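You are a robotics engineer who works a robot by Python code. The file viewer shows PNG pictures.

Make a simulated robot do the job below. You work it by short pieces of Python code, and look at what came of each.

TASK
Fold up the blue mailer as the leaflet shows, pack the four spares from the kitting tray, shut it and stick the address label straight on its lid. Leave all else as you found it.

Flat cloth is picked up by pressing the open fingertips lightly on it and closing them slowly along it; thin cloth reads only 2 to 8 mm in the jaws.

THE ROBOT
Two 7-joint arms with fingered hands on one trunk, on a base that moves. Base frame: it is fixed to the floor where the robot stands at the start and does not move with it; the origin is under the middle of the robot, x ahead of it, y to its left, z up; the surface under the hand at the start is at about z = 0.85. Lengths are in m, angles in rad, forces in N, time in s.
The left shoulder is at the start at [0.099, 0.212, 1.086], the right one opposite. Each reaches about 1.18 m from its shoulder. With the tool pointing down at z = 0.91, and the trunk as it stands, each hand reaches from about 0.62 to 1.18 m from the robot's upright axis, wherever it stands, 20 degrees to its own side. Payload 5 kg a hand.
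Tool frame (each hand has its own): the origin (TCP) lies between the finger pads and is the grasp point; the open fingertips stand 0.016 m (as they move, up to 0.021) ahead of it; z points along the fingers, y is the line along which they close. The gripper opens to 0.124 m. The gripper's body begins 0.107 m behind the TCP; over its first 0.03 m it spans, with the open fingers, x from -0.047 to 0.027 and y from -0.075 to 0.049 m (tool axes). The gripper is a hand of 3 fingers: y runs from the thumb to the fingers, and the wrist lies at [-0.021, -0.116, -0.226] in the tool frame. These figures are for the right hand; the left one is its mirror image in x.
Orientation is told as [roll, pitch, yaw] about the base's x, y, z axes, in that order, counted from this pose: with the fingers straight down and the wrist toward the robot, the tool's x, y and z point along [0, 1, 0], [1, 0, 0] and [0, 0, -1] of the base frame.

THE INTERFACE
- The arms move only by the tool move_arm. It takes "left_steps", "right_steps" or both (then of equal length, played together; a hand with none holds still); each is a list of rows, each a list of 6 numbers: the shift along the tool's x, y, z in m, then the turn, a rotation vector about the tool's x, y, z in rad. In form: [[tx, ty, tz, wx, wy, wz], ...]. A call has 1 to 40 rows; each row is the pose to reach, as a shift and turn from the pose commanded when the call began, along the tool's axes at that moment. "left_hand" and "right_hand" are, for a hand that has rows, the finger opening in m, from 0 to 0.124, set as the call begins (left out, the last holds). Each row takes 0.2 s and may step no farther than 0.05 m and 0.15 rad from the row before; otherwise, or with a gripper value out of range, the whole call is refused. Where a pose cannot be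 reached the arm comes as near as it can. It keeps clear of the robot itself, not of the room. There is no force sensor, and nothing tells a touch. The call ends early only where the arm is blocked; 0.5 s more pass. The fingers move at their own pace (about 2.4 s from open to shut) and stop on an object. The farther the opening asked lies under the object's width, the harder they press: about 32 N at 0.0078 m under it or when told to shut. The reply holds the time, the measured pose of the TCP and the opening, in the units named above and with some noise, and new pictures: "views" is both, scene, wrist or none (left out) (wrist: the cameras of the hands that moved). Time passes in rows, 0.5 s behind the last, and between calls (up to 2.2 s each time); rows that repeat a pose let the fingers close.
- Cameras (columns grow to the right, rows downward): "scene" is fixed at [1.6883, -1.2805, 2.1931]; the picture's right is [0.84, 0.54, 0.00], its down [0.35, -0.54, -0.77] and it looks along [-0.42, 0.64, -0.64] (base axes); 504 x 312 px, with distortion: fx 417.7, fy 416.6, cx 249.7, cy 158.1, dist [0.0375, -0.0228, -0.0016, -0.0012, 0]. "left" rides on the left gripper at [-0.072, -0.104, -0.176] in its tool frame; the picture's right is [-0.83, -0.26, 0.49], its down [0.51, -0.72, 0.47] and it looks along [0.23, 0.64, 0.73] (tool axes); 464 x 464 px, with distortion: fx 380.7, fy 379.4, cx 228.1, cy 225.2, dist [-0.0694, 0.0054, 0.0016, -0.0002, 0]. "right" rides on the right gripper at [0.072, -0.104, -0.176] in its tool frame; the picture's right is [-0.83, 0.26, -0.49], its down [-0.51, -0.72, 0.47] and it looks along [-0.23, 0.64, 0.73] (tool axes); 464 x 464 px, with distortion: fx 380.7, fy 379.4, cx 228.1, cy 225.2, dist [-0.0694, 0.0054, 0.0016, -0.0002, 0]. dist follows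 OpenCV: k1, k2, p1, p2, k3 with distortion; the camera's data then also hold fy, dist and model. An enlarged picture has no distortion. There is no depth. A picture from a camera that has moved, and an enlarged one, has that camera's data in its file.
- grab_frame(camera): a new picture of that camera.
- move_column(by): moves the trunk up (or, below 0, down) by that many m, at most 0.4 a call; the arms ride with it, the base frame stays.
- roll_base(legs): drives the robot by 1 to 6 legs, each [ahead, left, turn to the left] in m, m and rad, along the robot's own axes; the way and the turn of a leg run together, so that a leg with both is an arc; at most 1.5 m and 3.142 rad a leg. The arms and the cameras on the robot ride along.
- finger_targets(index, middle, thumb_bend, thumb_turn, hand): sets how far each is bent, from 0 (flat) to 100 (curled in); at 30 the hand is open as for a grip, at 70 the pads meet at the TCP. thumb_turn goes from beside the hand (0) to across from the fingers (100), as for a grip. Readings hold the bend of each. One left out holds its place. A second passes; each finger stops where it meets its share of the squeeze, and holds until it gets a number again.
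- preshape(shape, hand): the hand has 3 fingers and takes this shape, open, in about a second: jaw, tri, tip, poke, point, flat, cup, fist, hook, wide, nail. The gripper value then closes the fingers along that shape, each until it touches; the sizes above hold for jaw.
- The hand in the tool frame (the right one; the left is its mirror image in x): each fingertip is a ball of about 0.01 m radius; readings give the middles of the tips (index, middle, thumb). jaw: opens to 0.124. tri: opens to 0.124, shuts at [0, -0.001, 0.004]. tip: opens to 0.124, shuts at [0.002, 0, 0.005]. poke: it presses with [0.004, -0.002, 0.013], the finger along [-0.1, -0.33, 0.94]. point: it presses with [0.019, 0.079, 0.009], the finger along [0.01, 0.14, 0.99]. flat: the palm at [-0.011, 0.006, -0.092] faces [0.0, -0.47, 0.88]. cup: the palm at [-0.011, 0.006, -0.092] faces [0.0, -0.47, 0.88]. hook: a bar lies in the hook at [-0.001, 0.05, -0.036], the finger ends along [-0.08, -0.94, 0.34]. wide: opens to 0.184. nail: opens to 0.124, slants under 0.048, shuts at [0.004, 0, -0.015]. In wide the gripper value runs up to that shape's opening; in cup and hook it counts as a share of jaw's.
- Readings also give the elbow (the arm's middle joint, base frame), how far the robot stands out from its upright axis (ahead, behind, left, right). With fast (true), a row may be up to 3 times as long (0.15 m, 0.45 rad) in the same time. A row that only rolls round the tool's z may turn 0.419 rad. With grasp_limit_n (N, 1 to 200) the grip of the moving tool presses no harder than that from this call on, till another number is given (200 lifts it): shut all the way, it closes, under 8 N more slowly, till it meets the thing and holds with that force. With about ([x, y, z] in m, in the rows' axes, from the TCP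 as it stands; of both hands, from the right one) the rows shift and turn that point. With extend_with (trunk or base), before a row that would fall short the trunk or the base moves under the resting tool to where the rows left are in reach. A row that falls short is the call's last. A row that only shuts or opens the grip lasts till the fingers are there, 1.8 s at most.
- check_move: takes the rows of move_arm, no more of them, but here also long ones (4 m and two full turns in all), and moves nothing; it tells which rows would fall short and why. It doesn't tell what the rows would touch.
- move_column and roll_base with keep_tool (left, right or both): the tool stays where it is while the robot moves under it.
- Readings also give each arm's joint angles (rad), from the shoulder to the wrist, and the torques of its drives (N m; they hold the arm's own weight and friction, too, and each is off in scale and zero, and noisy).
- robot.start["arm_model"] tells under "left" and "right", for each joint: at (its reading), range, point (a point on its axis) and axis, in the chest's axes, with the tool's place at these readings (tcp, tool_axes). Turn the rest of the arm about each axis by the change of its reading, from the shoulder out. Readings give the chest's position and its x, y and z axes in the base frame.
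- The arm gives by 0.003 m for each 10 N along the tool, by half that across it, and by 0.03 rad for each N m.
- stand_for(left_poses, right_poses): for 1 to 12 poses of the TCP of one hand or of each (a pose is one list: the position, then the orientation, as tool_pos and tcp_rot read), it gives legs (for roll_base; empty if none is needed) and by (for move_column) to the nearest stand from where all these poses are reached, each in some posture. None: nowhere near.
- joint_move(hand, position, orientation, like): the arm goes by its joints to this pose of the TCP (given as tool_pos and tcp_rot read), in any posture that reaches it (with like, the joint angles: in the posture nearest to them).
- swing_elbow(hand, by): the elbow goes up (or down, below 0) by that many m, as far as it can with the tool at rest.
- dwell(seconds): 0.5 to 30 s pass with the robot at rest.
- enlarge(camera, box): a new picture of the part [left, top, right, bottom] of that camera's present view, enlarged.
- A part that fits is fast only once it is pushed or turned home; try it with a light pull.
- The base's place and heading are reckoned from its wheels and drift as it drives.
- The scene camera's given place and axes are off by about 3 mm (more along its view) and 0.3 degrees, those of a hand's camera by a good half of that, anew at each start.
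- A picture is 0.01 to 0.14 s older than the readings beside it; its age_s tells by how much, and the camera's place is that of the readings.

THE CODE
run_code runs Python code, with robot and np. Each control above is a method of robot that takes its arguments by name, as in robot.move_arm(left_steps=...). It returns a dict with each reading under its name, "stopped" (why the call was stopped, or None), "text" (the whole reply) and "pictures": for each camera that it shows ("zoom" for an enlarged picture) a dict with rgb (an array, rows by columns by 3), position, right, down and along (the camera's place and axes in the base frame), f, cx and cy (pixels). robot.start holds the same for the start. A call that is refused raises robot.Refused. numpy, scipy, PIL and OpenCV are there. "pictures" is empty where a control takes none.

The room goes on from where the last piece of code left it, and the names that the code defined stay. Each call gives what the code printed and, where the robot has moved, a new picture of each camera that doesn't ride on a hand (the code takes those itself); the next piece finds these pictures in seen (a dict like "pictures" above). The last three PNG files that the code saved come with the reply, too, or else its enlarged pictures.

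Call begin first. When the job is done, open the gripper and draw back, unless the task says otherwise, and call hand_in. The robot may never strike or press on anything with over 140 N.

Request:
begin()

```text
The code runs in /workdir/runs/start0.
t: 0.0
left_tool_pos: [0.6219, 0.4202, 1.1343]
left_tcp_rot: [0.0, -0.001, 0.001]
left_opening: 0.1235
left_shape: jaw
left_bend: [30.0, 30.0, 30.0, 97.0]
left_fingertips: [[-0.0089, 0.0704, 0.0048], [0.0163, 0.0709, 0.005], [0.0006, -0.072, 0.0018]]
left_joint angles: [1.712, 1.101, -0.232, 2.042, 1.281, -1.967, 0.571]
left_joint torques: [27.07, 11.67, 12.67, -2.8, -0.56, 0.97, 0.05]
left_elbow: [0.3129, 0.6359, 1.0116]
right_tool_pos: [0.7685, -0.0836, 1.1426]
right_tcp_rot: [-0.003, -0.001, 0.0]
right_opening: 0.1235
right_shape: jaw
right_bend: [30.0, 30.0, 30.0, 97.0]
right_fingertips: [[0.0093, 0.0711, 0.0044], [-0.0159, 0.0717, 0.0048], [0.001, -0.0723, 0.0021]]
right_joint angles: [2.318, 0.614, -1.098, 1.798, -1.962, 1.796, -2.105]
right_joint torques: [44.52, 0.74, 14.78, -5.27, -0.85, -0.4, -0.08]
right_elbow: [0.5031, -0.4608, 1.1464]
trunk travel left (down, up): [-0.275, 0.288]
robot x, y, heading: [-0.0001, -0.0004, -0.003]
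stands out: [0.863, 0.297, 0.73, 0.552]
chest position: [0.0832, 0.0002, 1.0981]
chest axes: [[0.8074, 0.0, -0.59], [0.0, 1.0, 0.0], [0.59, 0.0, 0.8074]]
at 0 s; pictures: scene
```

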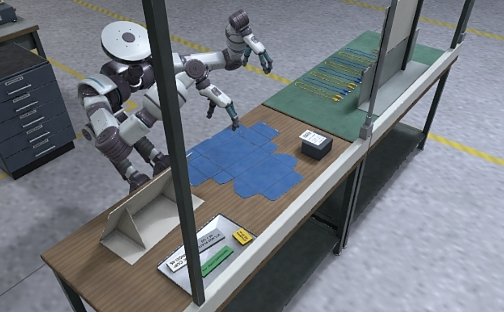

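```python
from PIL import Image
import json
print(robot.start.keys())
print(robot.start['arm_model'])
def save(p,name):
    Image.fromarray(np.asarray(p['rgb']).astype(np.uint8)).save(name)
r=robot.enlarge(camera='scene',box=[170,100,340,220]); print(r['text']); save(r['pictures']['zoom'],'a.png')
r=robot.enlarge(camera='scene',box=[90,160,280,312]); save(r['pictures']['zoom'],'b.png')
r=robot.enlarge(camera='scene',box=[280,0,480,150]); save(r['pictures']['zoom'],'c.png')
print({k:v for k,v in r['pictures']['zoom'].items() if k!='rgb'})
```

```text
dict_keys(['stopped', 'text', 't', 'left_tool_pos', 'left_tcp_rot', 'left_opening', 'left_shape', 'left_bend', 'left_fingertips', 'left_joint angles', 'left_joint torques', 'left_elbow', 'right_tool_pos', 'right_tcp_rot', 'right_opening', 'right_shape', 'right_bend', 'right_fingertips', 'right_joint angles', 'right_joint torques', 'right_elbow', 'trunk travel left (down, up)', 'robot x, y, heading', 'stands out', 'chest position', 'chest axes', 'pictures', 'arm_model'])
{'left': {'at': [1.7113, 1.102, -0.23178, 2.04221, 1.28142, -1.96681, 0.57055], 'range': [[-1.15192, 2.96706], [-0.40143, 2.56563], [-2.56563, 2.56563], [0.03491, 2.51327], [-2.86234, 2.86234], [-2.00713, 2.00713], [-3.00197, 3.00197]], 'point': [[0.02, 0.1279, 0.0], [0.02, 0.2117, 0.0], [0.0842, 0.3398, 0.0091], [0.2364, 0.6348, 0.0659], [0.2315, 0.5913, 0.205], [0.1882, 0.4419, 0.4618], [0.2409, 0.4419, 0.4459]], 'axis': [[0.0, -1.0, 0.0], [-0.1401, 0.0, 0.9901], [-0.4473, -0.8921, -0.0633], [0.8919, -0.4397, -0.1058], [0.1439, 0.4977, -0.8554], [-0.1564, -0.842, -0.5162], [-0.957, 0.0, 0.29]], 'slides': [False, False, False, False, False, False, False], 'tcp': [0.4148, 0.4205, 0.348], 'tool_axes': [[-0.0002, 1.0, -0.0008], [0.8076, 0.0007, 0.5898], [0.5898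, -0.0005, -0.8076]]}, 'right': {'at': [2.3185, 0.61348, -1.09851, 1.79699, -1.96245, 1.79612, -2.10522], 'range': [[-1.15192, 2.96706], [-0.40143, 2.56563], [-2.56563, 2.56563], [0.03491, 2.51327], [-2.86234, 2.86234], [-2.00713, 2.00713], [-3.00197, 3.00197]], 'point': [[0.02, -0.128, 0.0], [0.02, -0.2117, 0.0], [0.106, -0.2944, 0.0798], [0.3092, -0.461, 0.2905], [0.3209, -0.3568, 0.3918], [0.3, -0.1049, 0.5539], [0.3526, -0.1049, 0.538]], 'axis': [[0.0, -1.0, 0.0], [0.68, 0.0, -0.7332], [0.5995, -0.5757, 0.556], [-0.7976, -0.3719, 0.4749], [-0.0695, 0.8387, 0.5401], [-0.2493, 0.5096, -0.8235], [0.957, -0.0003, -0.29]], 'slides': [False, False, False, False, False, False, False], 'tcp': [0.5265, -0.0837, 0.4401], 'tool_axes': [[0.0004, 1.0, 0.0002], [0.8075, -0.0005, 0.5898], [0.5898, -0.0001, -0.8075]]}}
2.60 times; it has an f, cx and cy of its own
{'position': array([ 1.6883, -1.2805,  2.1931]), 'right': array([0.8392, 0.5439, 0.    ]), 'down': array([ 0.348 , -0.5369, -0.7685]), 'along': array([-0.418 ,  0.6449, -0.6398]), 'f': 872.6, 'cx': -18.4, 'cy': 328.9, 'age_s': 0.045}
at 0 s; pictures: a.png, b.png, c.png
```

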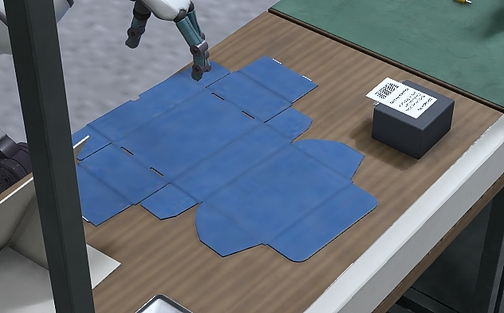

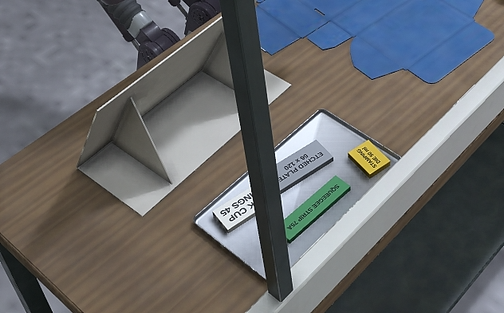

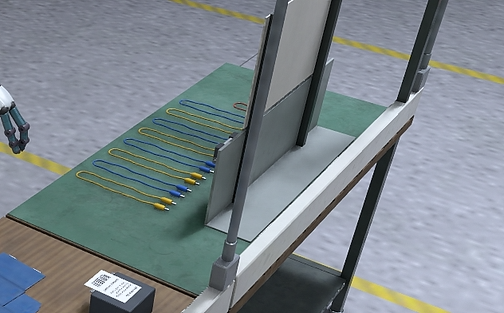

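```python
r=robot.grab_frame(camera='left'); save(r['pictures']['left'],'a.png'); print({k:v for k,v in r['pictures']['left'].items() if k!='rgb'})
r=robot.grab_frame(camera='right'); save(r['pictures']['right'],'b.png'); print({k:v for k,v in r['pictures']['right'].items() if k!='rgb'})
print({k:v for k,v in seen['scene'].items() if k!='rgb'})
print(r['text'])
```

```text
{'position': array([0.5173, 0.3477, 1.3102]), 'right': array([-0.2627, -0.8306, -0.4909]), 'down': array([-0.722 ,  0.5068, -0.4712]), 'along': array([ 0.6401,  0.2306, -0.7328]), 'f': 380.7, 'cx': 228.1, 'cy': 225.2, 'fy': 379.4, 'dist': array([-0.0694,  0.0054,  0.0016, -0.0002,  0.    ]), 'model': 'radial', 'age_s': 0.037}
{'position': array([ 0.6636, -0.0113,  1.3203]), 'right': array([ 0.2595, -0.8304,  0.4929]), 'down': array([-0.7217, -0.506 , -0.4723]), 'along': array([ 0.6416, -0.2332, -0.7307]), 'f': 380.7, 'cx': 228.1, 'cy': 225.2, 'fy': 379.4, 'dist': array([-0.0694,  0.0054,  0.0016, -0.0002,  0.    ]), 'model': 'radial', 'age_s': 0.03}
{'position': array([ 1.6883, -1.2805,  2.1931]), 'right': array([0.8392, 0.5439, 0.    ]), 'down': array([ 0.348 , -0.5369, -0.7685]), 'along': array([-0.418 ,  0.6449, -0.6398]), 'f': 417.7, 'cx': 249.7, 'cy': 158.1, 'fy': 416.6, 'dist': array([ 0.0375, -0.0228, -0.0016, -0.0012,  0.    ]), 'model': 'radial', 'age_s': 0.045}
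taken
at 0 s; pictures: a.png, b.png
```

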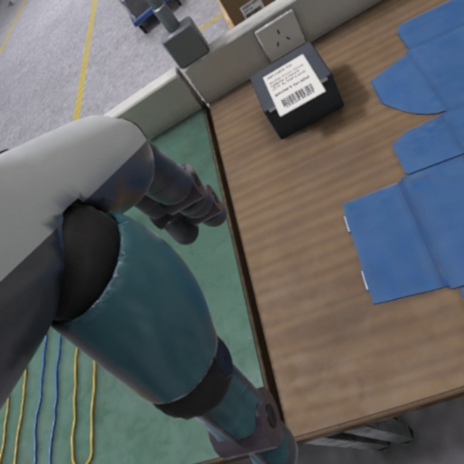

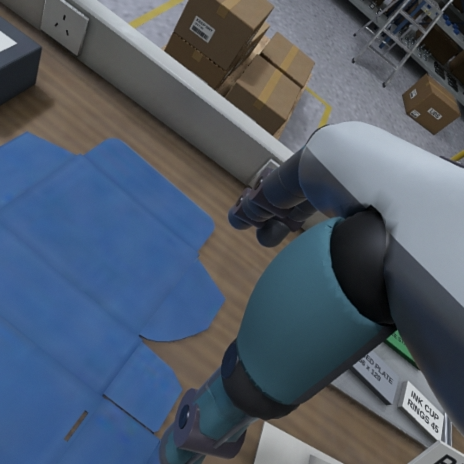

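```python
import cv2
from scipy.spatial.transform import Rotation as Rot
np.set_printoptions(precision=4,suppress=True,linewidth=160)
R0=np.array([[0,1,0],[1,0,0],[0,0,-1.]]).T
def rpy2R(rpy): return Rot.from_euler('xyz',rpy).as_matrix()@R0
def R2rpy(R): return Rot.from_matrix(R@R0.T).as_euler('xyz')
def Kd(p):
    K=np.array([[p['f'],0,p['cx']],[0,p.get('fy',p['f']),p['cy']],[0,0,1.]])
    d=np.array(p.get('dist',np.zeros(5)),float)
    return K,d
def camR(p): return np.array([p['right'],p['down'],p['along']]).T
def ray(p,uv):
    K,d=Kd(p)
    n=cv2.undistortPoints(np.array([[uv]],float),K,d)[0,0]
    v=camR(p)@np.array([n[0],n[1],1]); return np.array(p['position']),v/np.linalg.norm(v)
def bp(p,uv,z=0.85):
    o,v=ray(p,uv); return o+v*(z-o[2])/v[2]
def proj(p,P):
    P=np.atleast_2d(np.array(P,float)); K,d=Kd(p)
    Q=(P-p['position'])@camR(p)
    uv,_=cv2.projectPoints(Q,np.zeros(3),np.zeros(3),K,d); return uv[:,0,:]
def tri(obs):
    A=np.zeros((3,3));b=np.zeros(3);rs=[]
    for p,uv in obs:
        o,v=ray(p,uv);M=np.eye(3)-np.outer(v,v);A+=M;b+=M@o;rs.append((o,M))
    X=np.linalg.solve(A,b); return X,[np.linalg.norm(M@(X-o)) for o,M in rs]
def ortho(p,x0,x1,y0,y1,z=0.85,res=0.001):
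    # top view: up=+x, left=+y
    xs=np.arange(x1,x0,-res);ys=np.arange(y1,y0,-res)
    X,Y=np.meshgrid(xs,ys,indexing='ij')
    P=np.stack([X.ravel(),Y.ravel(),np.full(X.size,z)],1)
    K,d=Kd(p);Q=(P-p['position'])@camR(p)
    x=Q[:,0]/Q[:,2];y=Q[:,1]/Q[:,2];r2=x*x+y*y
    f=1+d[0]*r2+d[1]*r2*r2
    xd=x*f+2*d[2]*x*y+d[3]*(r2+2*x*x);yd=y*f+d[2]*(r2+2*y*y)+2*d[3]*x*y
    u=K[0,0]*xd+K[0,2];v=K[1,1]*yd+K[1,2]
    u[(Q[:,2]<0.01)|(r2>1.5)]=-100
    return cv2.remap(np.asarray(p['rgb']).astype(np.uint8),u.reshape(X.shape).astype(np.float32),v.reshape(X.shape).astype(np.float32),cv2.INTER_CUBIC)
def grid(im,x1,y1,res,step=0.05):
    im=im.copy();H,W=im.shape[:2]
    ov=im.copy()
    for k in range(-100,100):
        v=k*step
        r=int(round((x1-v)/res));c=int(round((y1-v)/res))
        if 0<=r<H: cv2.line(ov,(0,r),(W,r),(255,255,0),1);cv2.putText(im,'%.2f'%v,(2,r-2),0,0.4,(255,255,0),1);cv2.putText(ov,'%.2f'%v,(2,r-2),0,0.4,(255,255,0),1)
        if 0<=c<W: cv2.line(ov,(c,0),(c,H),(255,255,0),1);cv2.putText(im,'%.2f'%v,(c+2,12),0,0.4,(255,255,0),1);cv2.putText(ov,'%.2f'%v,(c+2,12),0,0.4,(255,255,0),1)
    return cv2.addWeighted(im,0.7,ov,0.3,0)
def sv(im,name): Image.fromarray(im).save(name)
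z=robot.enlarge(camera='scene',box=[40,80,380,312])['pictures']['zoom']
sv(grid(ortho(z,0.4,1.3,-0.95,0.45,0.85,0.0012),1.3,0.45,0.0012,0.1),'a.png')
```

```text
at 0 s; pictures: a.png
```

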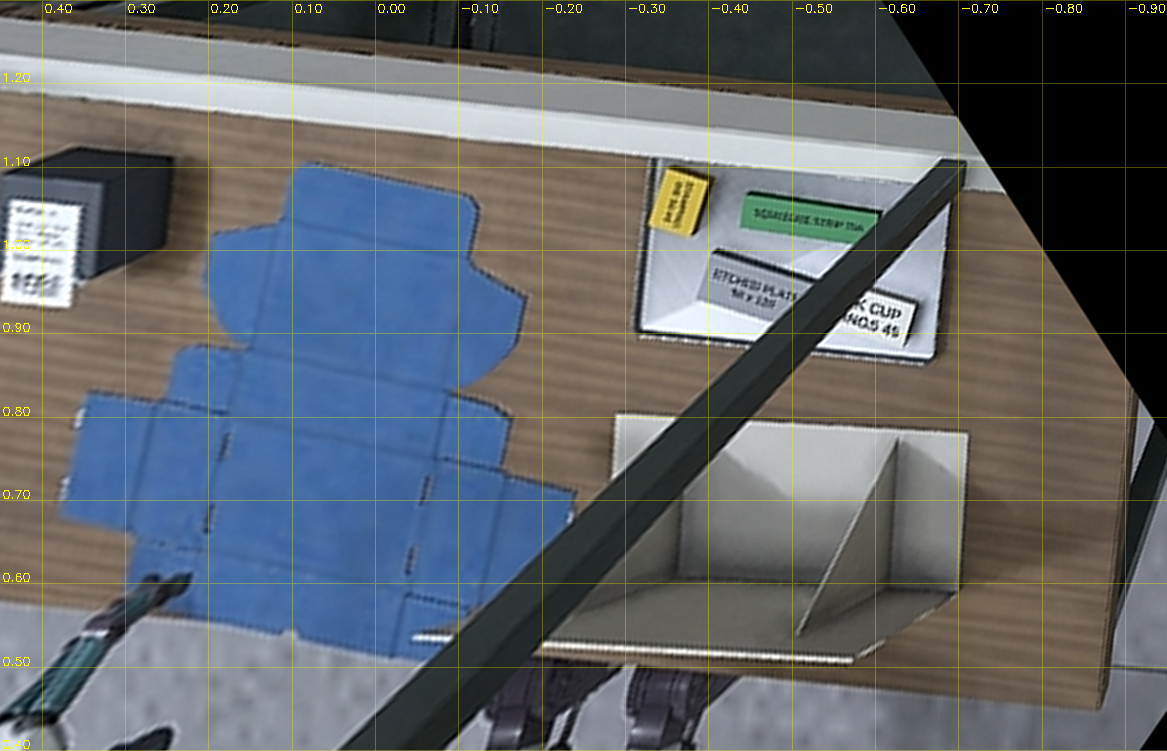

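```python
CMD={}
LAST={'r':robot.start}
def sync(h,r=None):
    r=r or LAST['r']
    CMD[h]=(np.array(r[h+'_tool_pos'],float),rpy2R(r[h+'_tcp_rot']))
for h in('left','right'): sync(h)
def meas(h,r=None):
    r=r or LAST['r']; return np.array(r[h+'_tool_pos'],float),rpy2R(r[h+'_tcp_rot'])
def rel(h,p,R):
    p0,Rc=CMD[h]
    return list(Rc.T@(np.array(p)-p0))+list(Rot.from_matrix(Rc.T@R).as_rotvec())
def nsteps(a,b,ds,da):
    return max(1,int(np.ceil(max(np.linalg.norm(np.array(b[0])-a[0])/ds,np.linalg.norm(Rot.from_matrix(a[1].T@b[1]).as_rotvec())/da)-1e-6)))
def interp(a,b,n):
    w=Rot.from_matrix(a[1].T@b[1]).as_rotvec()
    return [(a[0]+(np.array(b[0])-a[0])*k/n,a[1]@Rot.from_rotvec(w*k/n).as_matrix()) for k in range(1,n+1)]
def plan(L=None,Rr=None,ds=0.04,da=0.13):
    W={h:w for h,w in(('left',L),('right',Rr)) if w is not None}
    n=max(len(w) for w in W.values())
    out={h:[] for h in W};cur={h:CMD[h] for h in W}
    for i in range(n):
        tg={}
        for h,w in W.items():
            t=w[min(i,len(w)-1)]
            tg[h]=(np.array(t[0],float) if t[0] is not None else cur[h][0], t[1] if t[1] is not None else cur[h][1])
        m=max(nsteps(cur[h],tg[h],ds,da) for h in W)
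        for h in W: out[h]+=interp(cur[h],tg[h],m);cur[h]=tg[h]
    return out
def status(r=None,hs=('left','right')):
    r=r or LAST['r']
    for h in hs:
        p,R=meas(h,r)
        print(h,'pos',p,'rpy',np.array(r[h+'_tcp_rot']),'open',r[h+'_opening'],'err',(p-CMD[h][0])*1000,'ang %.3f'%np.linalg.norm(Rot.from_matrix(CMD[h][1].T@R).as_rotvec()),'q',r[h+'_joint angles'],'elb',r[h+'_elbow'])
def go(L=None,Rr=None,lh=None,rh=None,ds=0.04,da=0.13,quiet=False,**kw):
    P=plan(L,Rr,ds,da);n=len(next(iter(P.values())))
    for i in range(0,n,40):
        a=dict(kw)
        for h in P: a[h+'_steps']=[[float(x) for x in rel(h,*q)] for q in P[h][i:i+40]]
        if lh is not None and i==0:a['left_hand']=float(lh)
        if rh is not None and i==0:a['right_hand']=float(rh)
        r=robot.move_arm(**a);LAST['r']=r
        for h in P: CMD[h]=P[h][min(i+40,n)-1]
        bad=r['stopped'] is not None
        if bad:
            print('STOPPED',r['stopped']);print(r['text'])
            for h in P: sync(h)
            break
    if not quiet: status(r,tuple(P))
    return r
def chk(L=None,Rr=None,ds=0.3,da=0.6):
    P=plan(L,Rr,ds,da)
    r=robot.check_move(**{h+'_steps':[[float(x) for x in rel(h,*q)] for q in P[h][:40]] for h in P})
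    print(r['text']);return r
def T(roll=0,pitch=0,yaw=0): return rpy2R(np.radians([roll,pitch,yaw]))
chk(Rr=[([0.6,-0.25,1.25],T(0,0,0)),([0.5,-0.45,1.22],T(0,0,0))])
chk(Rr=[([0.6,-0.25,1.25],T(0,0,0)),([0.5,-0.45,1.22],T(0,0,-20))])
```

```text
every row is in reach
right fingertips at the last pose, as now bent (base frame): [[0.57, -0.441, 1.215], [0.571, -0.466, 1.214], [0.427, -0.45, 1.218]]
every row is in reach
right fingertips at the last pose, as now bent (base frame): [[0.569, -0.466, 1.215], [0.561, -0.49, 1.214], [0.431, -0.425, 1.218]]
at 0 s; pictures: scene
```

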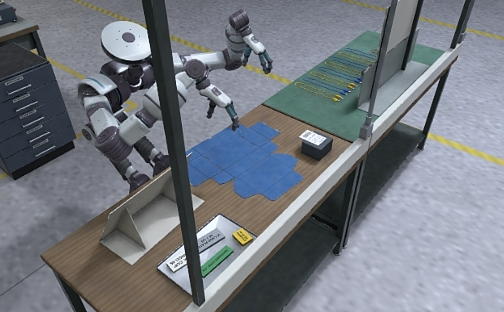

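```python
r=go(Rr=[([0.6,-0.25,1.25],T(0,0,0)),([0.5,-0.48,1.22],T(0,0,-15))],views='wrist')
save(r['pictures']['right'],'a.png')
```

```text
right pos [ 0.5002 -0.4805  1.2196] rpy [-0.001  0.003 -0.265] open 0.1237 err [ 0.2 -0.5 -0.4] ang 0.004 q [2.532, 1.48, -0.963, 2.084, -1.576, 1.943, -2.36] elb [0.1614, -0.687, 1.1292]
at 3 s; pictures: scene, a.png
```

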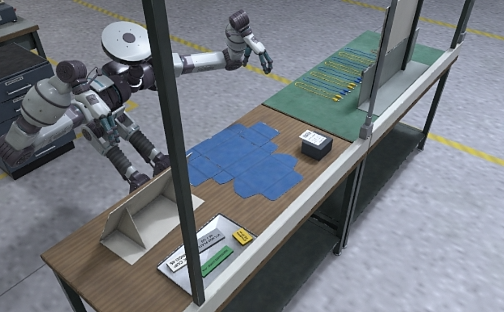

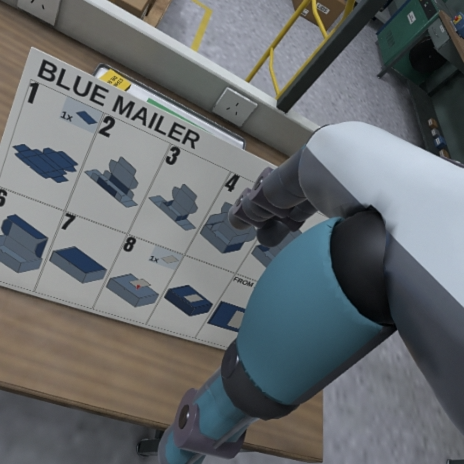

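```python
def zoom(cam,box,name=None):
    p=robot.enlarge(camera=cam,box=[int(b) for b in box])['pictures']['zoom']
    if name: save(p,name)
    return p
z1=zoom('right',[0,70,120,200],'a.png');z2=zoom('right',[70,110,170,220],'b.png');z3=zoom('right',[130,135,230,245],'c.png')
print(z1['rgb'].shape)
```

```text
(464, 464, 3)
at 3 s; pictures: a.png, b.png, c.png
```

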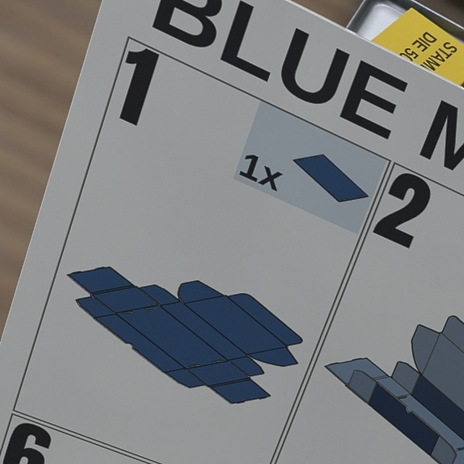

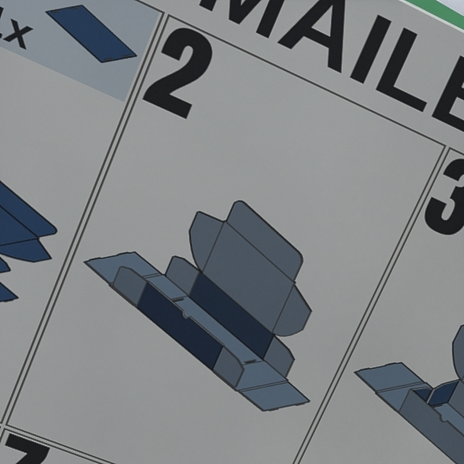

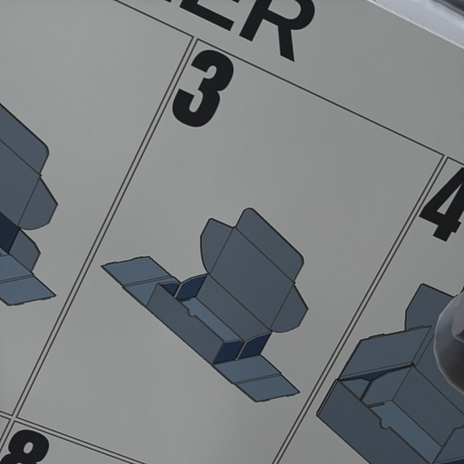

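```python
z4=zoom('right',[0,195,115,305],'a.png');z5=zoom('right',[95,225,195,325],'b.png');z6=zoom('right',[155,250,255,350],'c.png')
```

```text
at 3 s; pictures: a.png, b.png, c.png
```

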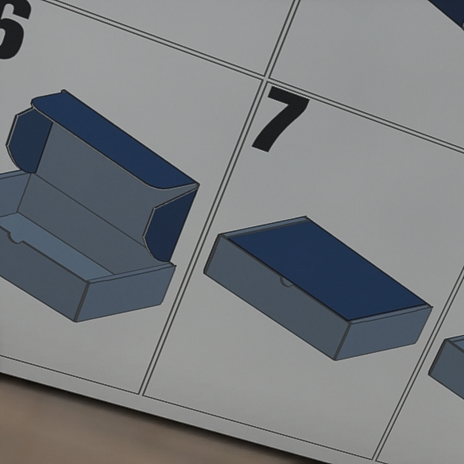

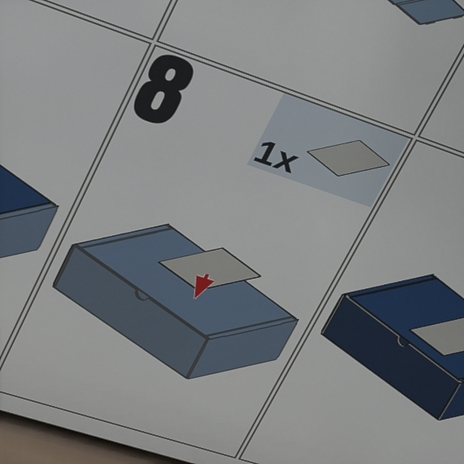

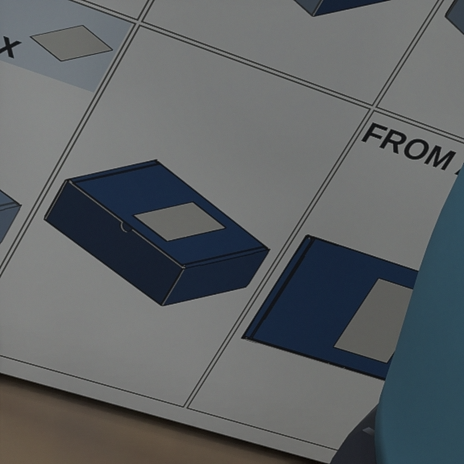

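```python
r=go(Rr=[([0.5,-0.62,1.2],T(0,0,-22))],views='wrist')
save(r['pictures']['right'],'a.png')
```

```text
right pos [ 0.4997 -0.6195  1.2006] rpy [ 0.004  0.003 -0.387] open 0.1237 err [-0.3  0.5  0.6] ang 0.006 q [2.426, 1.635, -0.951, 1.916, -1.689, 1.845, -2.578] elb [0.0942, -0.6939, 1.1046]
at 5 s; pictures: scene, a.png
```

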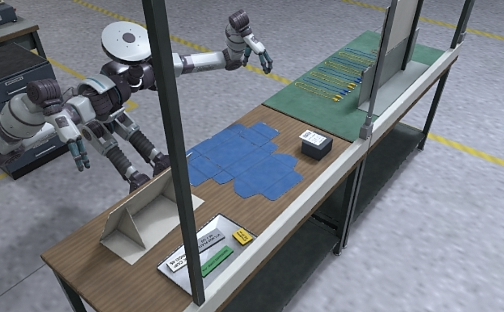

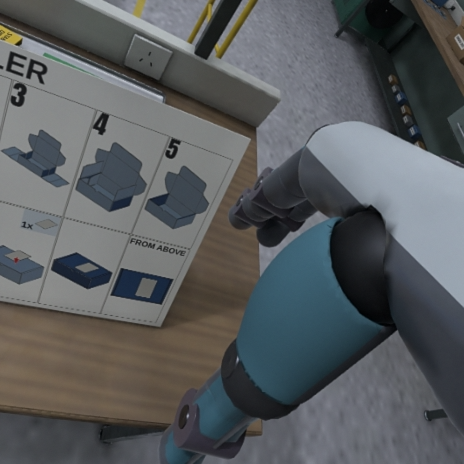

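```python
z7=zoom('right',[70,135,155,220],'a.png');z8=zoom('right',[135,155,220,240],'b.png');z9=zoom('right',[100,230,195,325],'c.png')
```

```text
at 5 s; pictures: a.png, b.png, c.png
```

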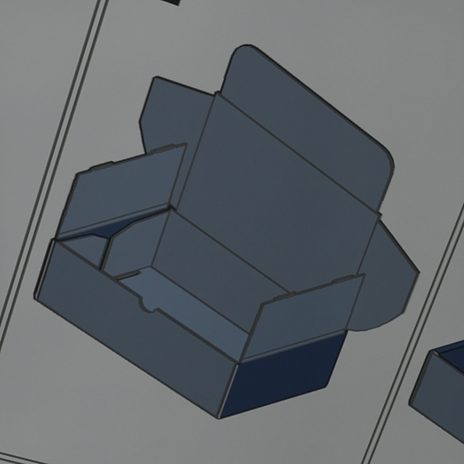

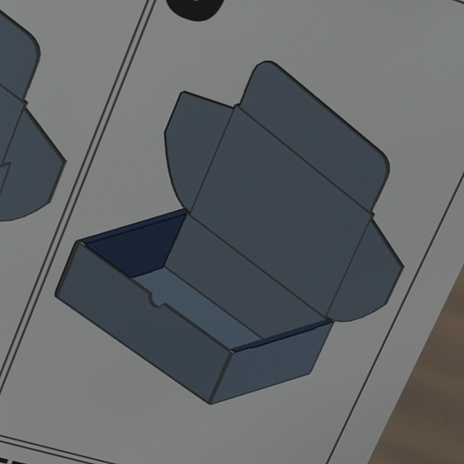

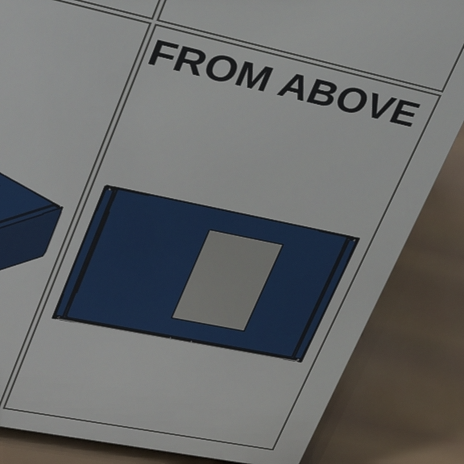

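```python
Hh=cv2.getPerspectiveTransform(np.float32([[106,185],[358,237],[301,362],[53,318]]),np.float32([[0,0],[1,0],[1,1],[0,1]]))
print(cv2.perspectiveTransform(np.float32([[[209,231],[282,243],[245,330],[173,319]]]),Hh))
H2=cv2.getPerspectiveTransform(np.float32([[106,185],[358,237],[301,362],[53,318]]),np.float32([[50,50],[550,50],[550,350],[50,350]]))
sv(cv2.warpPerspective(z9['rgb'].astype(np.uint8),H2,(600,400)),'a.png')
r=go(Rr=[([0.5,-0.45,1.25],T(0,0,-10)),([0.62,-0.2,1.25],T(0,0,0)),([0.72,-0.15,1.15],T(0,0,20))],views='wrist')
save(r['pictures']['right'],'b.png');pR=r['pictures']['right']
```

```text
[[[0.4341 0.1719]
  [0.7228 0.1528]
  [0.7278 0.8353]
  [0.439  0.8507]]]
right pos [ 0.7205 -0.1511  1.1519] rpy [ 0.001 -0.002  0.349] open 0.1237 err [ 0.5 -1.1  1.9] ang 0.002 q [2.412, 0.853, -1.169, 1.89, -1.682, 1.557, -2.45] elb [0.429, -0.5522, 1.1662]
at 10 s; pictures: scene, a.png, b.png
```

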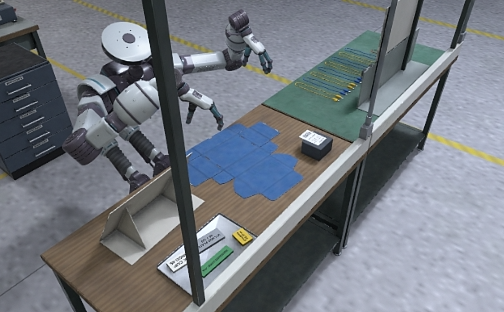

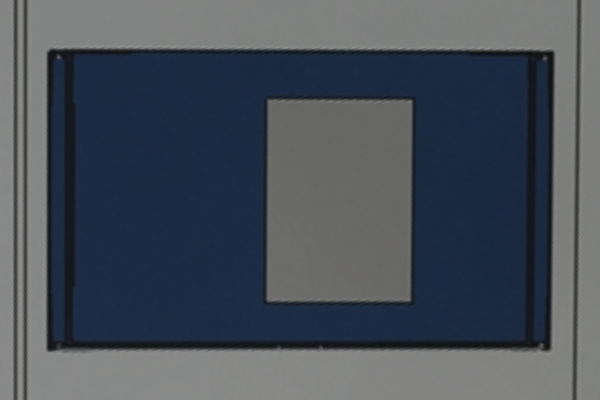

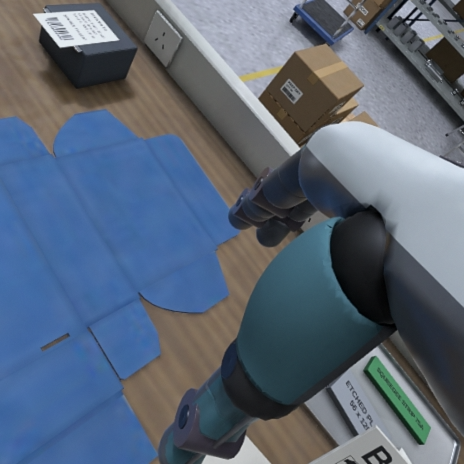

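```python
r=go(L=[([0.60,0.30,1.18],T(0,10,-10))],Rr=[([0.60,-0.15,1.2],T(0,10,10))],views='wrist')
pL=r['pictures']['left'];pR=r['pictures']['right']
save(pL,'a.png');save(pR,'b.png')
a=ortho(pL,0.5,1.15,-0.3,0.45,0.85,0.001);b=ortho(pR,0.5,1.15,-0.3,0.45,0.85,0.001)
sv(np.vstack([grid(a,1.15,0.45,0.001),grid(b,1.15,0.45,0.001)]),'c.png')
```

```text
left pos [0.6001 0.2988 1.1831] rpy [-0.001  0.175 -0.175] open 0.1237 err [ 0.1 -1.2  3.1] ang 0.001 q [2.178, 1.021, -0.726, 1.998, 1.566, -1.993, 0.728] elb [0.3696, 0.6055, 1.1134]
right pos [ 0.5981 -0.1536  1.201 ] rpy [0.004 0.178 0.17 ] open 0.1237 err [-1.9 -3.6  1. ] ang 0.007 q [2.529, 0.855, -1.138, 2.007, -1.471, 1.838, -2.138] elb [0.4131, -0.5502, 1.2174]
at 12 s; pictures: scene, a.png, b.png, c.png
```

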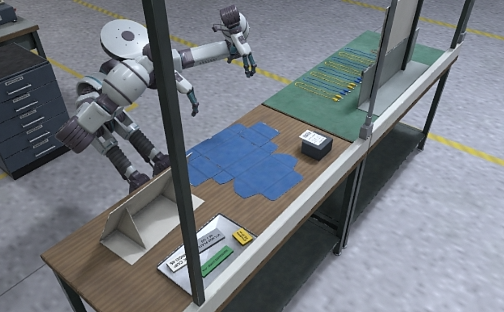

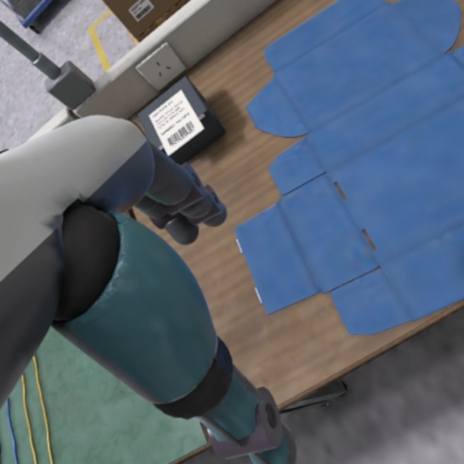

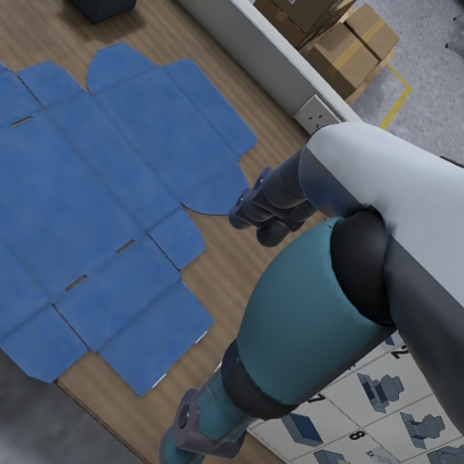

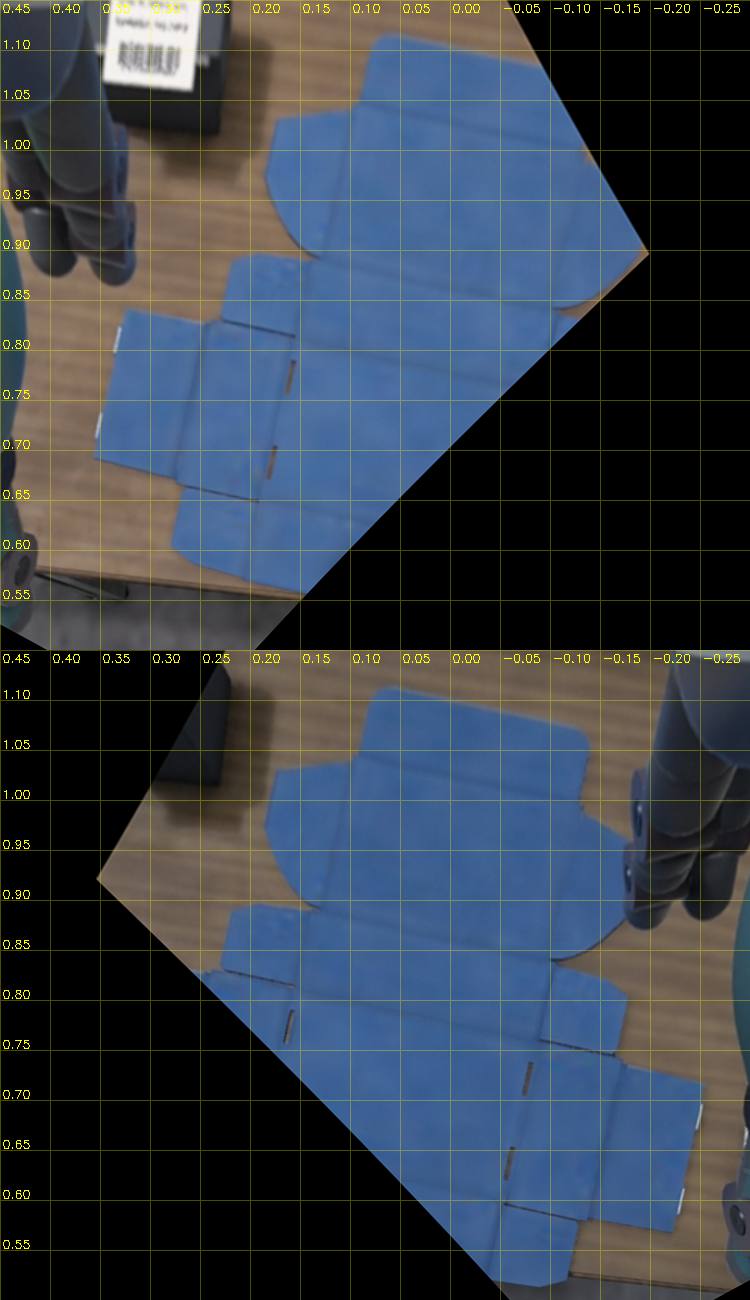

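```python
zl1=zoom('left',[225,130,445,350]); zl2=zoom('left',[230,0,450,220])
zr1=zoom('right',[0,180,230,410]); zr2=zoom('right',[40,25,270,255])
def orthoF(p,O,ang,u0,u1,v0,v1,z,res):
    us=np.arange(u1,u0,-res);vs=np.arange(v1,v0,-res)
    U,V=np.meshgrid(us,vs,indexing='ij');c,s=np.cos(ang),np.sin(ang)
    P=np.stack([O[0]+c*U.ravel()-s*V.ravel(),O[1]+s*U.ravel()+c*V.ravel(),np.full(U.size,z)],1)
    return sample(p,P,U.shape)
def sample(p,P,shape):
    K,d=Kd(p);Q=(P-p['position'])@camR(p)
    x=Q[:,0]/Q[:,2];y=Q[:,1]/Q[:,2];r2=x*x+y*y
    f=1+d[0]*r2+d[1]*r2*r2
    xd=x*f+2*d[2]*x*y+d[3]*(r2+2*x*x);yd=y*f+d[2]*(r2+2*y*y)+2*d[3]*x*y
    u=K[0,0]*xd+K[0,2];v=K[1,1]*yd+K[1,2]
    u[(Q[:,2]<0.01)|(r2>1.5)]=-100
    return cv2.remap(np.asarray(p['rgb']).astype(np.uint8),u.reshape(shape).astype(np.float32),v.reshape(shape).astype(np.float32),cv2.INTER_CUBIC)
O=np.array([0.706,0.056]);ang=np.radians(-12)
def enh(im,g=1.6):
    return np.clip((im.astype(float)-90)*g+120,0,255).astype(np.uint8)
a=orthoF(zl1,O,ang,-0.18,0.18,0.05,0.32,0.852,0.0005);b=orthoF(zr1,O,ang,-0.18,0.18,-0.32,-0.05,0.852,0.0005)
sv(np.hstack([grid(enh(a),0.18,0.32,0.0005),grid(enh(b),0.18,-0.05,0.0005)]),'a.png')
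a=orthoF(zl2,O,ang,0.06,0.42,-0.05,0.22,0.852,0.0005);b=orthoF(zr2,O,ang,0.06,0.42,-0.22,0.05,0.852,0.0005)
sv(np.hstack([grid(enh(a),0.42,0.22,0.0005),grid(enh(b),0.42,0.05,0.0005)]),'b.png')
save(zl1,'c.png')
```

```text
at 12 s; pictures: a.png, b.png, c.png
```

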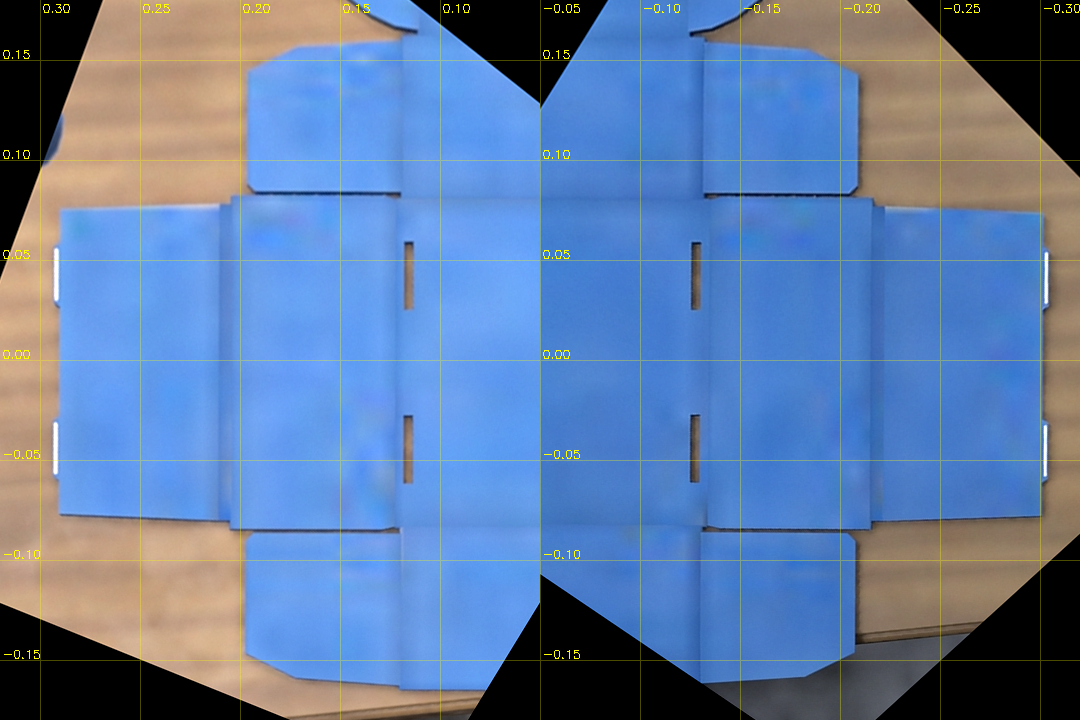

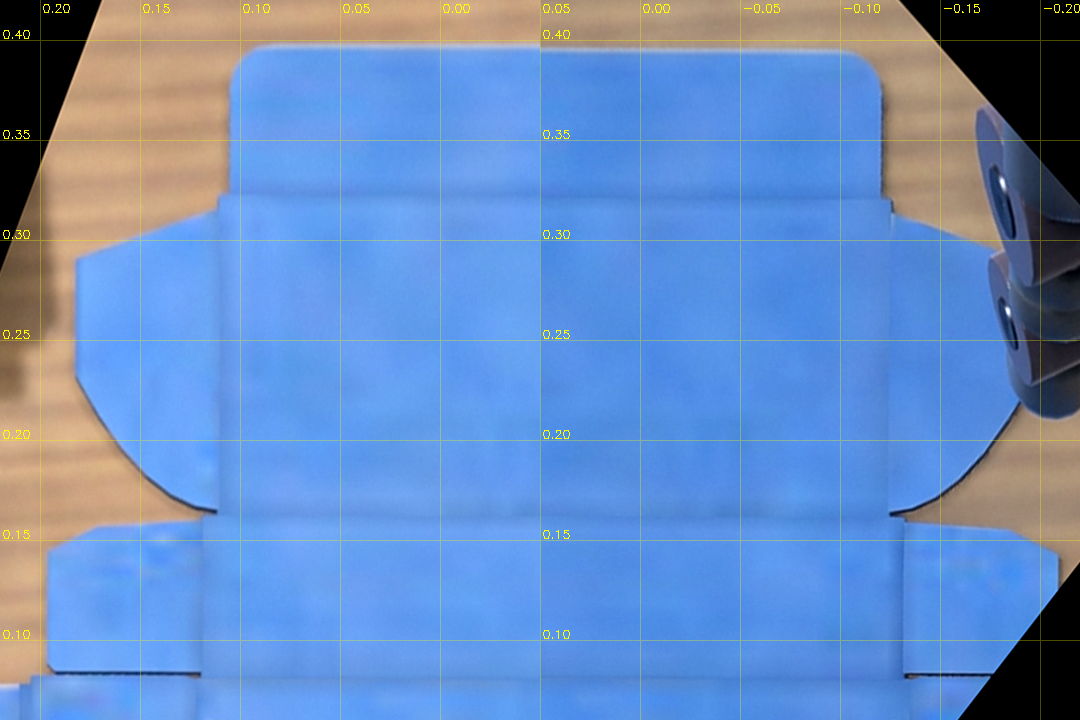

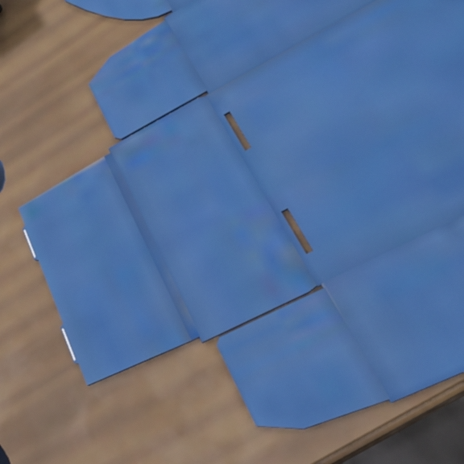

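```python
zoom('scene',[230,150,310,205],'a.png');zoom('scene',[225,110,295,160],'b.png');zoom('scene',[290,120,345,165],'c.png')
```

```text
at 12 s; pictures: a.png, b.png, c.png
```

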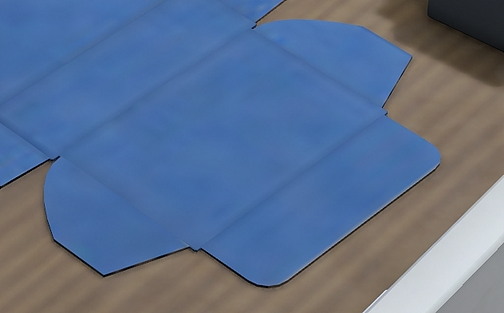

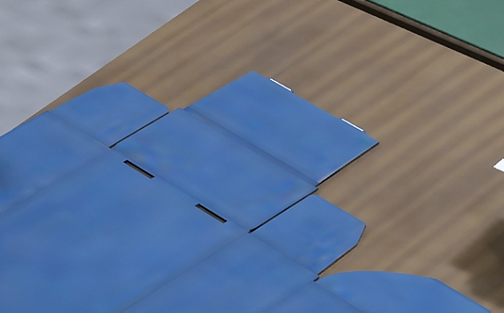

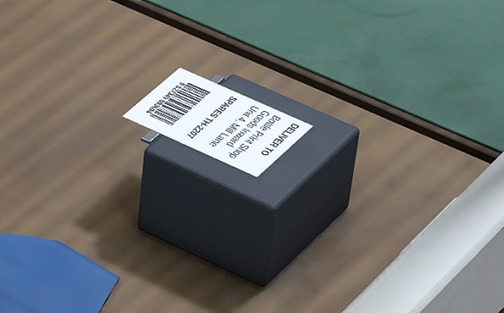

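```python
r=go(L=[([0.66,0.27,1.08],T(0,0,-60))],Rr=[([0.72,-0.03,1.10],T(0,0,0))],views='wrist')
save(r['pictures']['left'],'a.png');pL=r['pictures']['left']
print(proj(pL,[0.72,-0.03,1.10]))
```

```text
left pos [0.6615 0.2684 1.081 ] rpy [-0.002 -0.007 -1.048] open 0.1237 err [ 1.5 -1.6  1. ] ang 0.007 q [1.93, 1.07, -0.745, 1.911, 1.794, -1.534, -0.194] elb [0.3485, 0.6208, 1.055]
right pos [ 0.7201 -0.0297  1.1019] rpy [0.006 0.008 0.001] open 0.1237 err [0.1 0.3 1.9] ang 0.010 q [2.409, 0.614, -1.307, 1.936, -1.89, 1.693, -1.883] elb [0.4959, -0.4599, 1.1927]
[[222.4872  -0.4911]]
at 13 s; pictures: scene, a.png
```

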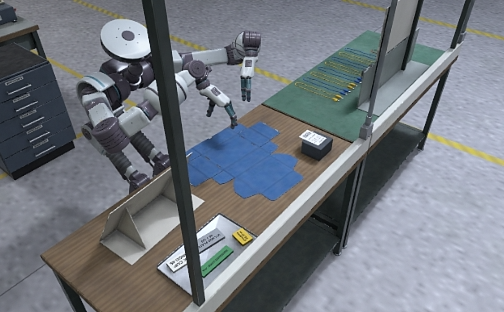

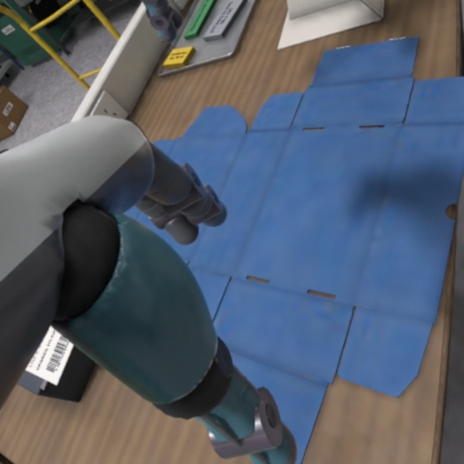

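```python
pA=pL
def RW(axis,deg):
    a=np.array(axis,float);return Rot.from_rotvec(a/np.linalg.norm(a)*np.radians(deg)).as_matrix()
Rl=RW([1,0,0],-30)@T(0,0,-60)
chk(L=[([0.66,0.2,1.0],Rl)])
r=go(L=[([0.66,0.2,1.0],Rl)],Rr=[([0.70,-0.05,1.0],T(0,0,0))],views='wrist')
save(r['pictures']['left'],'a.png');pL=r['pictures']['left']
print(proj(pL,[0.70,-0.05,1.0]))
```

```text
every row is in reach
left fingertips at the last pose, as now bent (base frame): [[0.689, 0.141, 1.03], [0.711, 0.151, 1.023], [0.625, 0.253, 0.967]]
left pos [0.6612 0.199  0.9998] rpy [-0.282 -0.445 -0.981] open 0.1238 err [ 1.2 -1.  -0.2] ang 0.003 q [1.511, 1.154, -0.62, 1.99, 2.042, -0.984, -0.333] elb [0.2818, 0.6397, 0.9802]
right pos [ 0.7003 -0.0494  0.999 ] rpy [0.007 0.004 0.002] open 0.1237 err [ 0.3  0.6 -1. ] ang 0.008 q [2.309, 0.703, -1.389, 2.089, -2.0, 1.611, -1.801] elb [0.4824, -0.498, 1.1385]
[[289.3616 149.5515]]
at 16 s; pictures: scene, a.png
```

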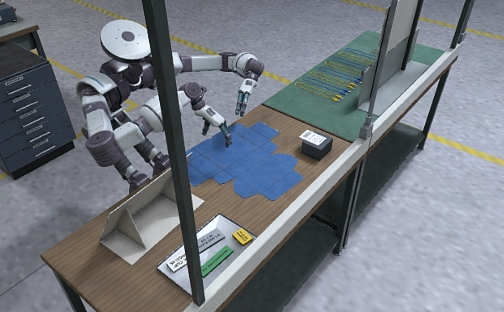

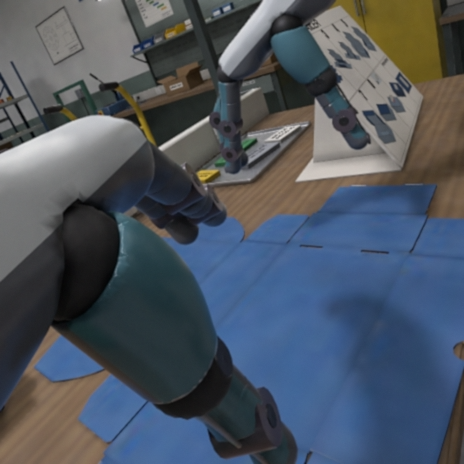

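```python
def toolview(p,h,res=0.0005,y0=-0.13,y1=0.15,z0=-0.18,z1=0.04):
    P0,R=meas(h)
    ys=np.arange(y0,y1,res);zs=np.arange(z0,z1,res)
    Z,Y=np.meshgrid(zs,ys,indexing='ij')
    P=P0+np.outer(Y.ravel(),R[:,1])+np.outer(Z.ravel(),R[:,2])
    im=enh(sample(p,P,Z.shape),1.3);ov=im.copy()
    for k in range(-10,10):
        c=int((k*0.02-y0)/res);rr=int((k*0.02-z0)/res)
        cv2.line(ov,(c,0),(c,2000),(255,255,0) if k else (255,0,0),1);cv2.line(ov,(0,rr),(2000,rr),(255,255,0) if k else (255,0,0),1)
    im=cv2.addWeighted(im,0.75,ov,0.25,0)
    for t in LAST['r'][h+'_fingertips']:
        cv2.circle(im,(int((t[1]-y0)/res),int((t[2]-z0)/res)),int(0.01/res),(0,255,0),1)
    return im
def do(f,**kw):
    r=getattr(robot,f)(**kw);LAST['r']=r
    if r.get('stopped'): print('STOPPED',r['stopped'])
    return r
r=go(Rr=[([0.70,-0.05,0.94],T(0,0,0))])
ims=[]
def snap(): 
    p=zoom('left',[190,0,464,274]);ims.append(toolview(p,'right'));print(LAST['r']['right_shape'],LAST['r']['right_opening'],LAST['r']['right_bend'],LAST['r']['right_fingertips'])
snap()
go(Rr=[(None,None)],rh=0.04,quiet=True);snap()
go(Rr=[(None,None)],rh=0.0,quiet=True);snap()
do('preshape',shape='nail',hand='right');snap()
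go(Rr=[(None,None)],rh=0.04,quiet=True);snap()
go(Rr=[(None,None)],rh=0.0,quiet=True);snap()
sv(np.vstack([np.hstack(ims[:3]),np.hstack(ims[3:])]),'a.png')
```

```text
right pos [ 0.6989 -0.0487  0.9383] rpy [0.007 0.004 0.002] open 0.1237 err [-1.1  1.3 -1.7] ang 0.008 q [2.229, 0.717, -1.436, 2.126, -2.101, 1.567, -1.761] elb [0.4824, -0.4977, 1.1073]
jaw 0.1237 [30.0, 30.0, 30.0, 97.0] [[0.0093, 0.0711, 0.0044], [-0.0159, 0.0717, 0.0048], [0.001, -0.0723, 0.0021]]
jaw 0.0383 [57.0, 57.0, 58.0, 100.0] [[0.0081, 0.0286, 0.0054], [-0.0143, 0.0286, 0.0053], [0.0, -0.0307, 0.0039]]
jaw 0.0001 [70.0, 71.0, 70.0, 100.0] [[0.0081, 0.0059, 0.0045], [-0.015, 0.0052, 0.0055], [0.0001, -0.0081, 0.0027]]
nail 0.1141 [34.0, 92.0, 32.0, 100.0] [[0.0013, 0.0634, 0.0063], [-0.013, -0.0058, -0.0531], [-0.0005, -0.0673, 0.0043]]
nail 0.0396 [68.0, 93.0, 50.0, 100.0] [[0.0043, 0.0292, -0.0143], [-0.0124, -0.0041, -0.0565], [0.0024, -0.0312, -0.0164]]
nail 0.0002 [75.0, 93.0, 55.0, 100.0] [[0.0064, 0.0068, -0.0143], [-0.0124, -0.0041, -0.0565], [0.0038, -0.01, -0.0154]]
at 26 s; pictures: scene, a.png
```

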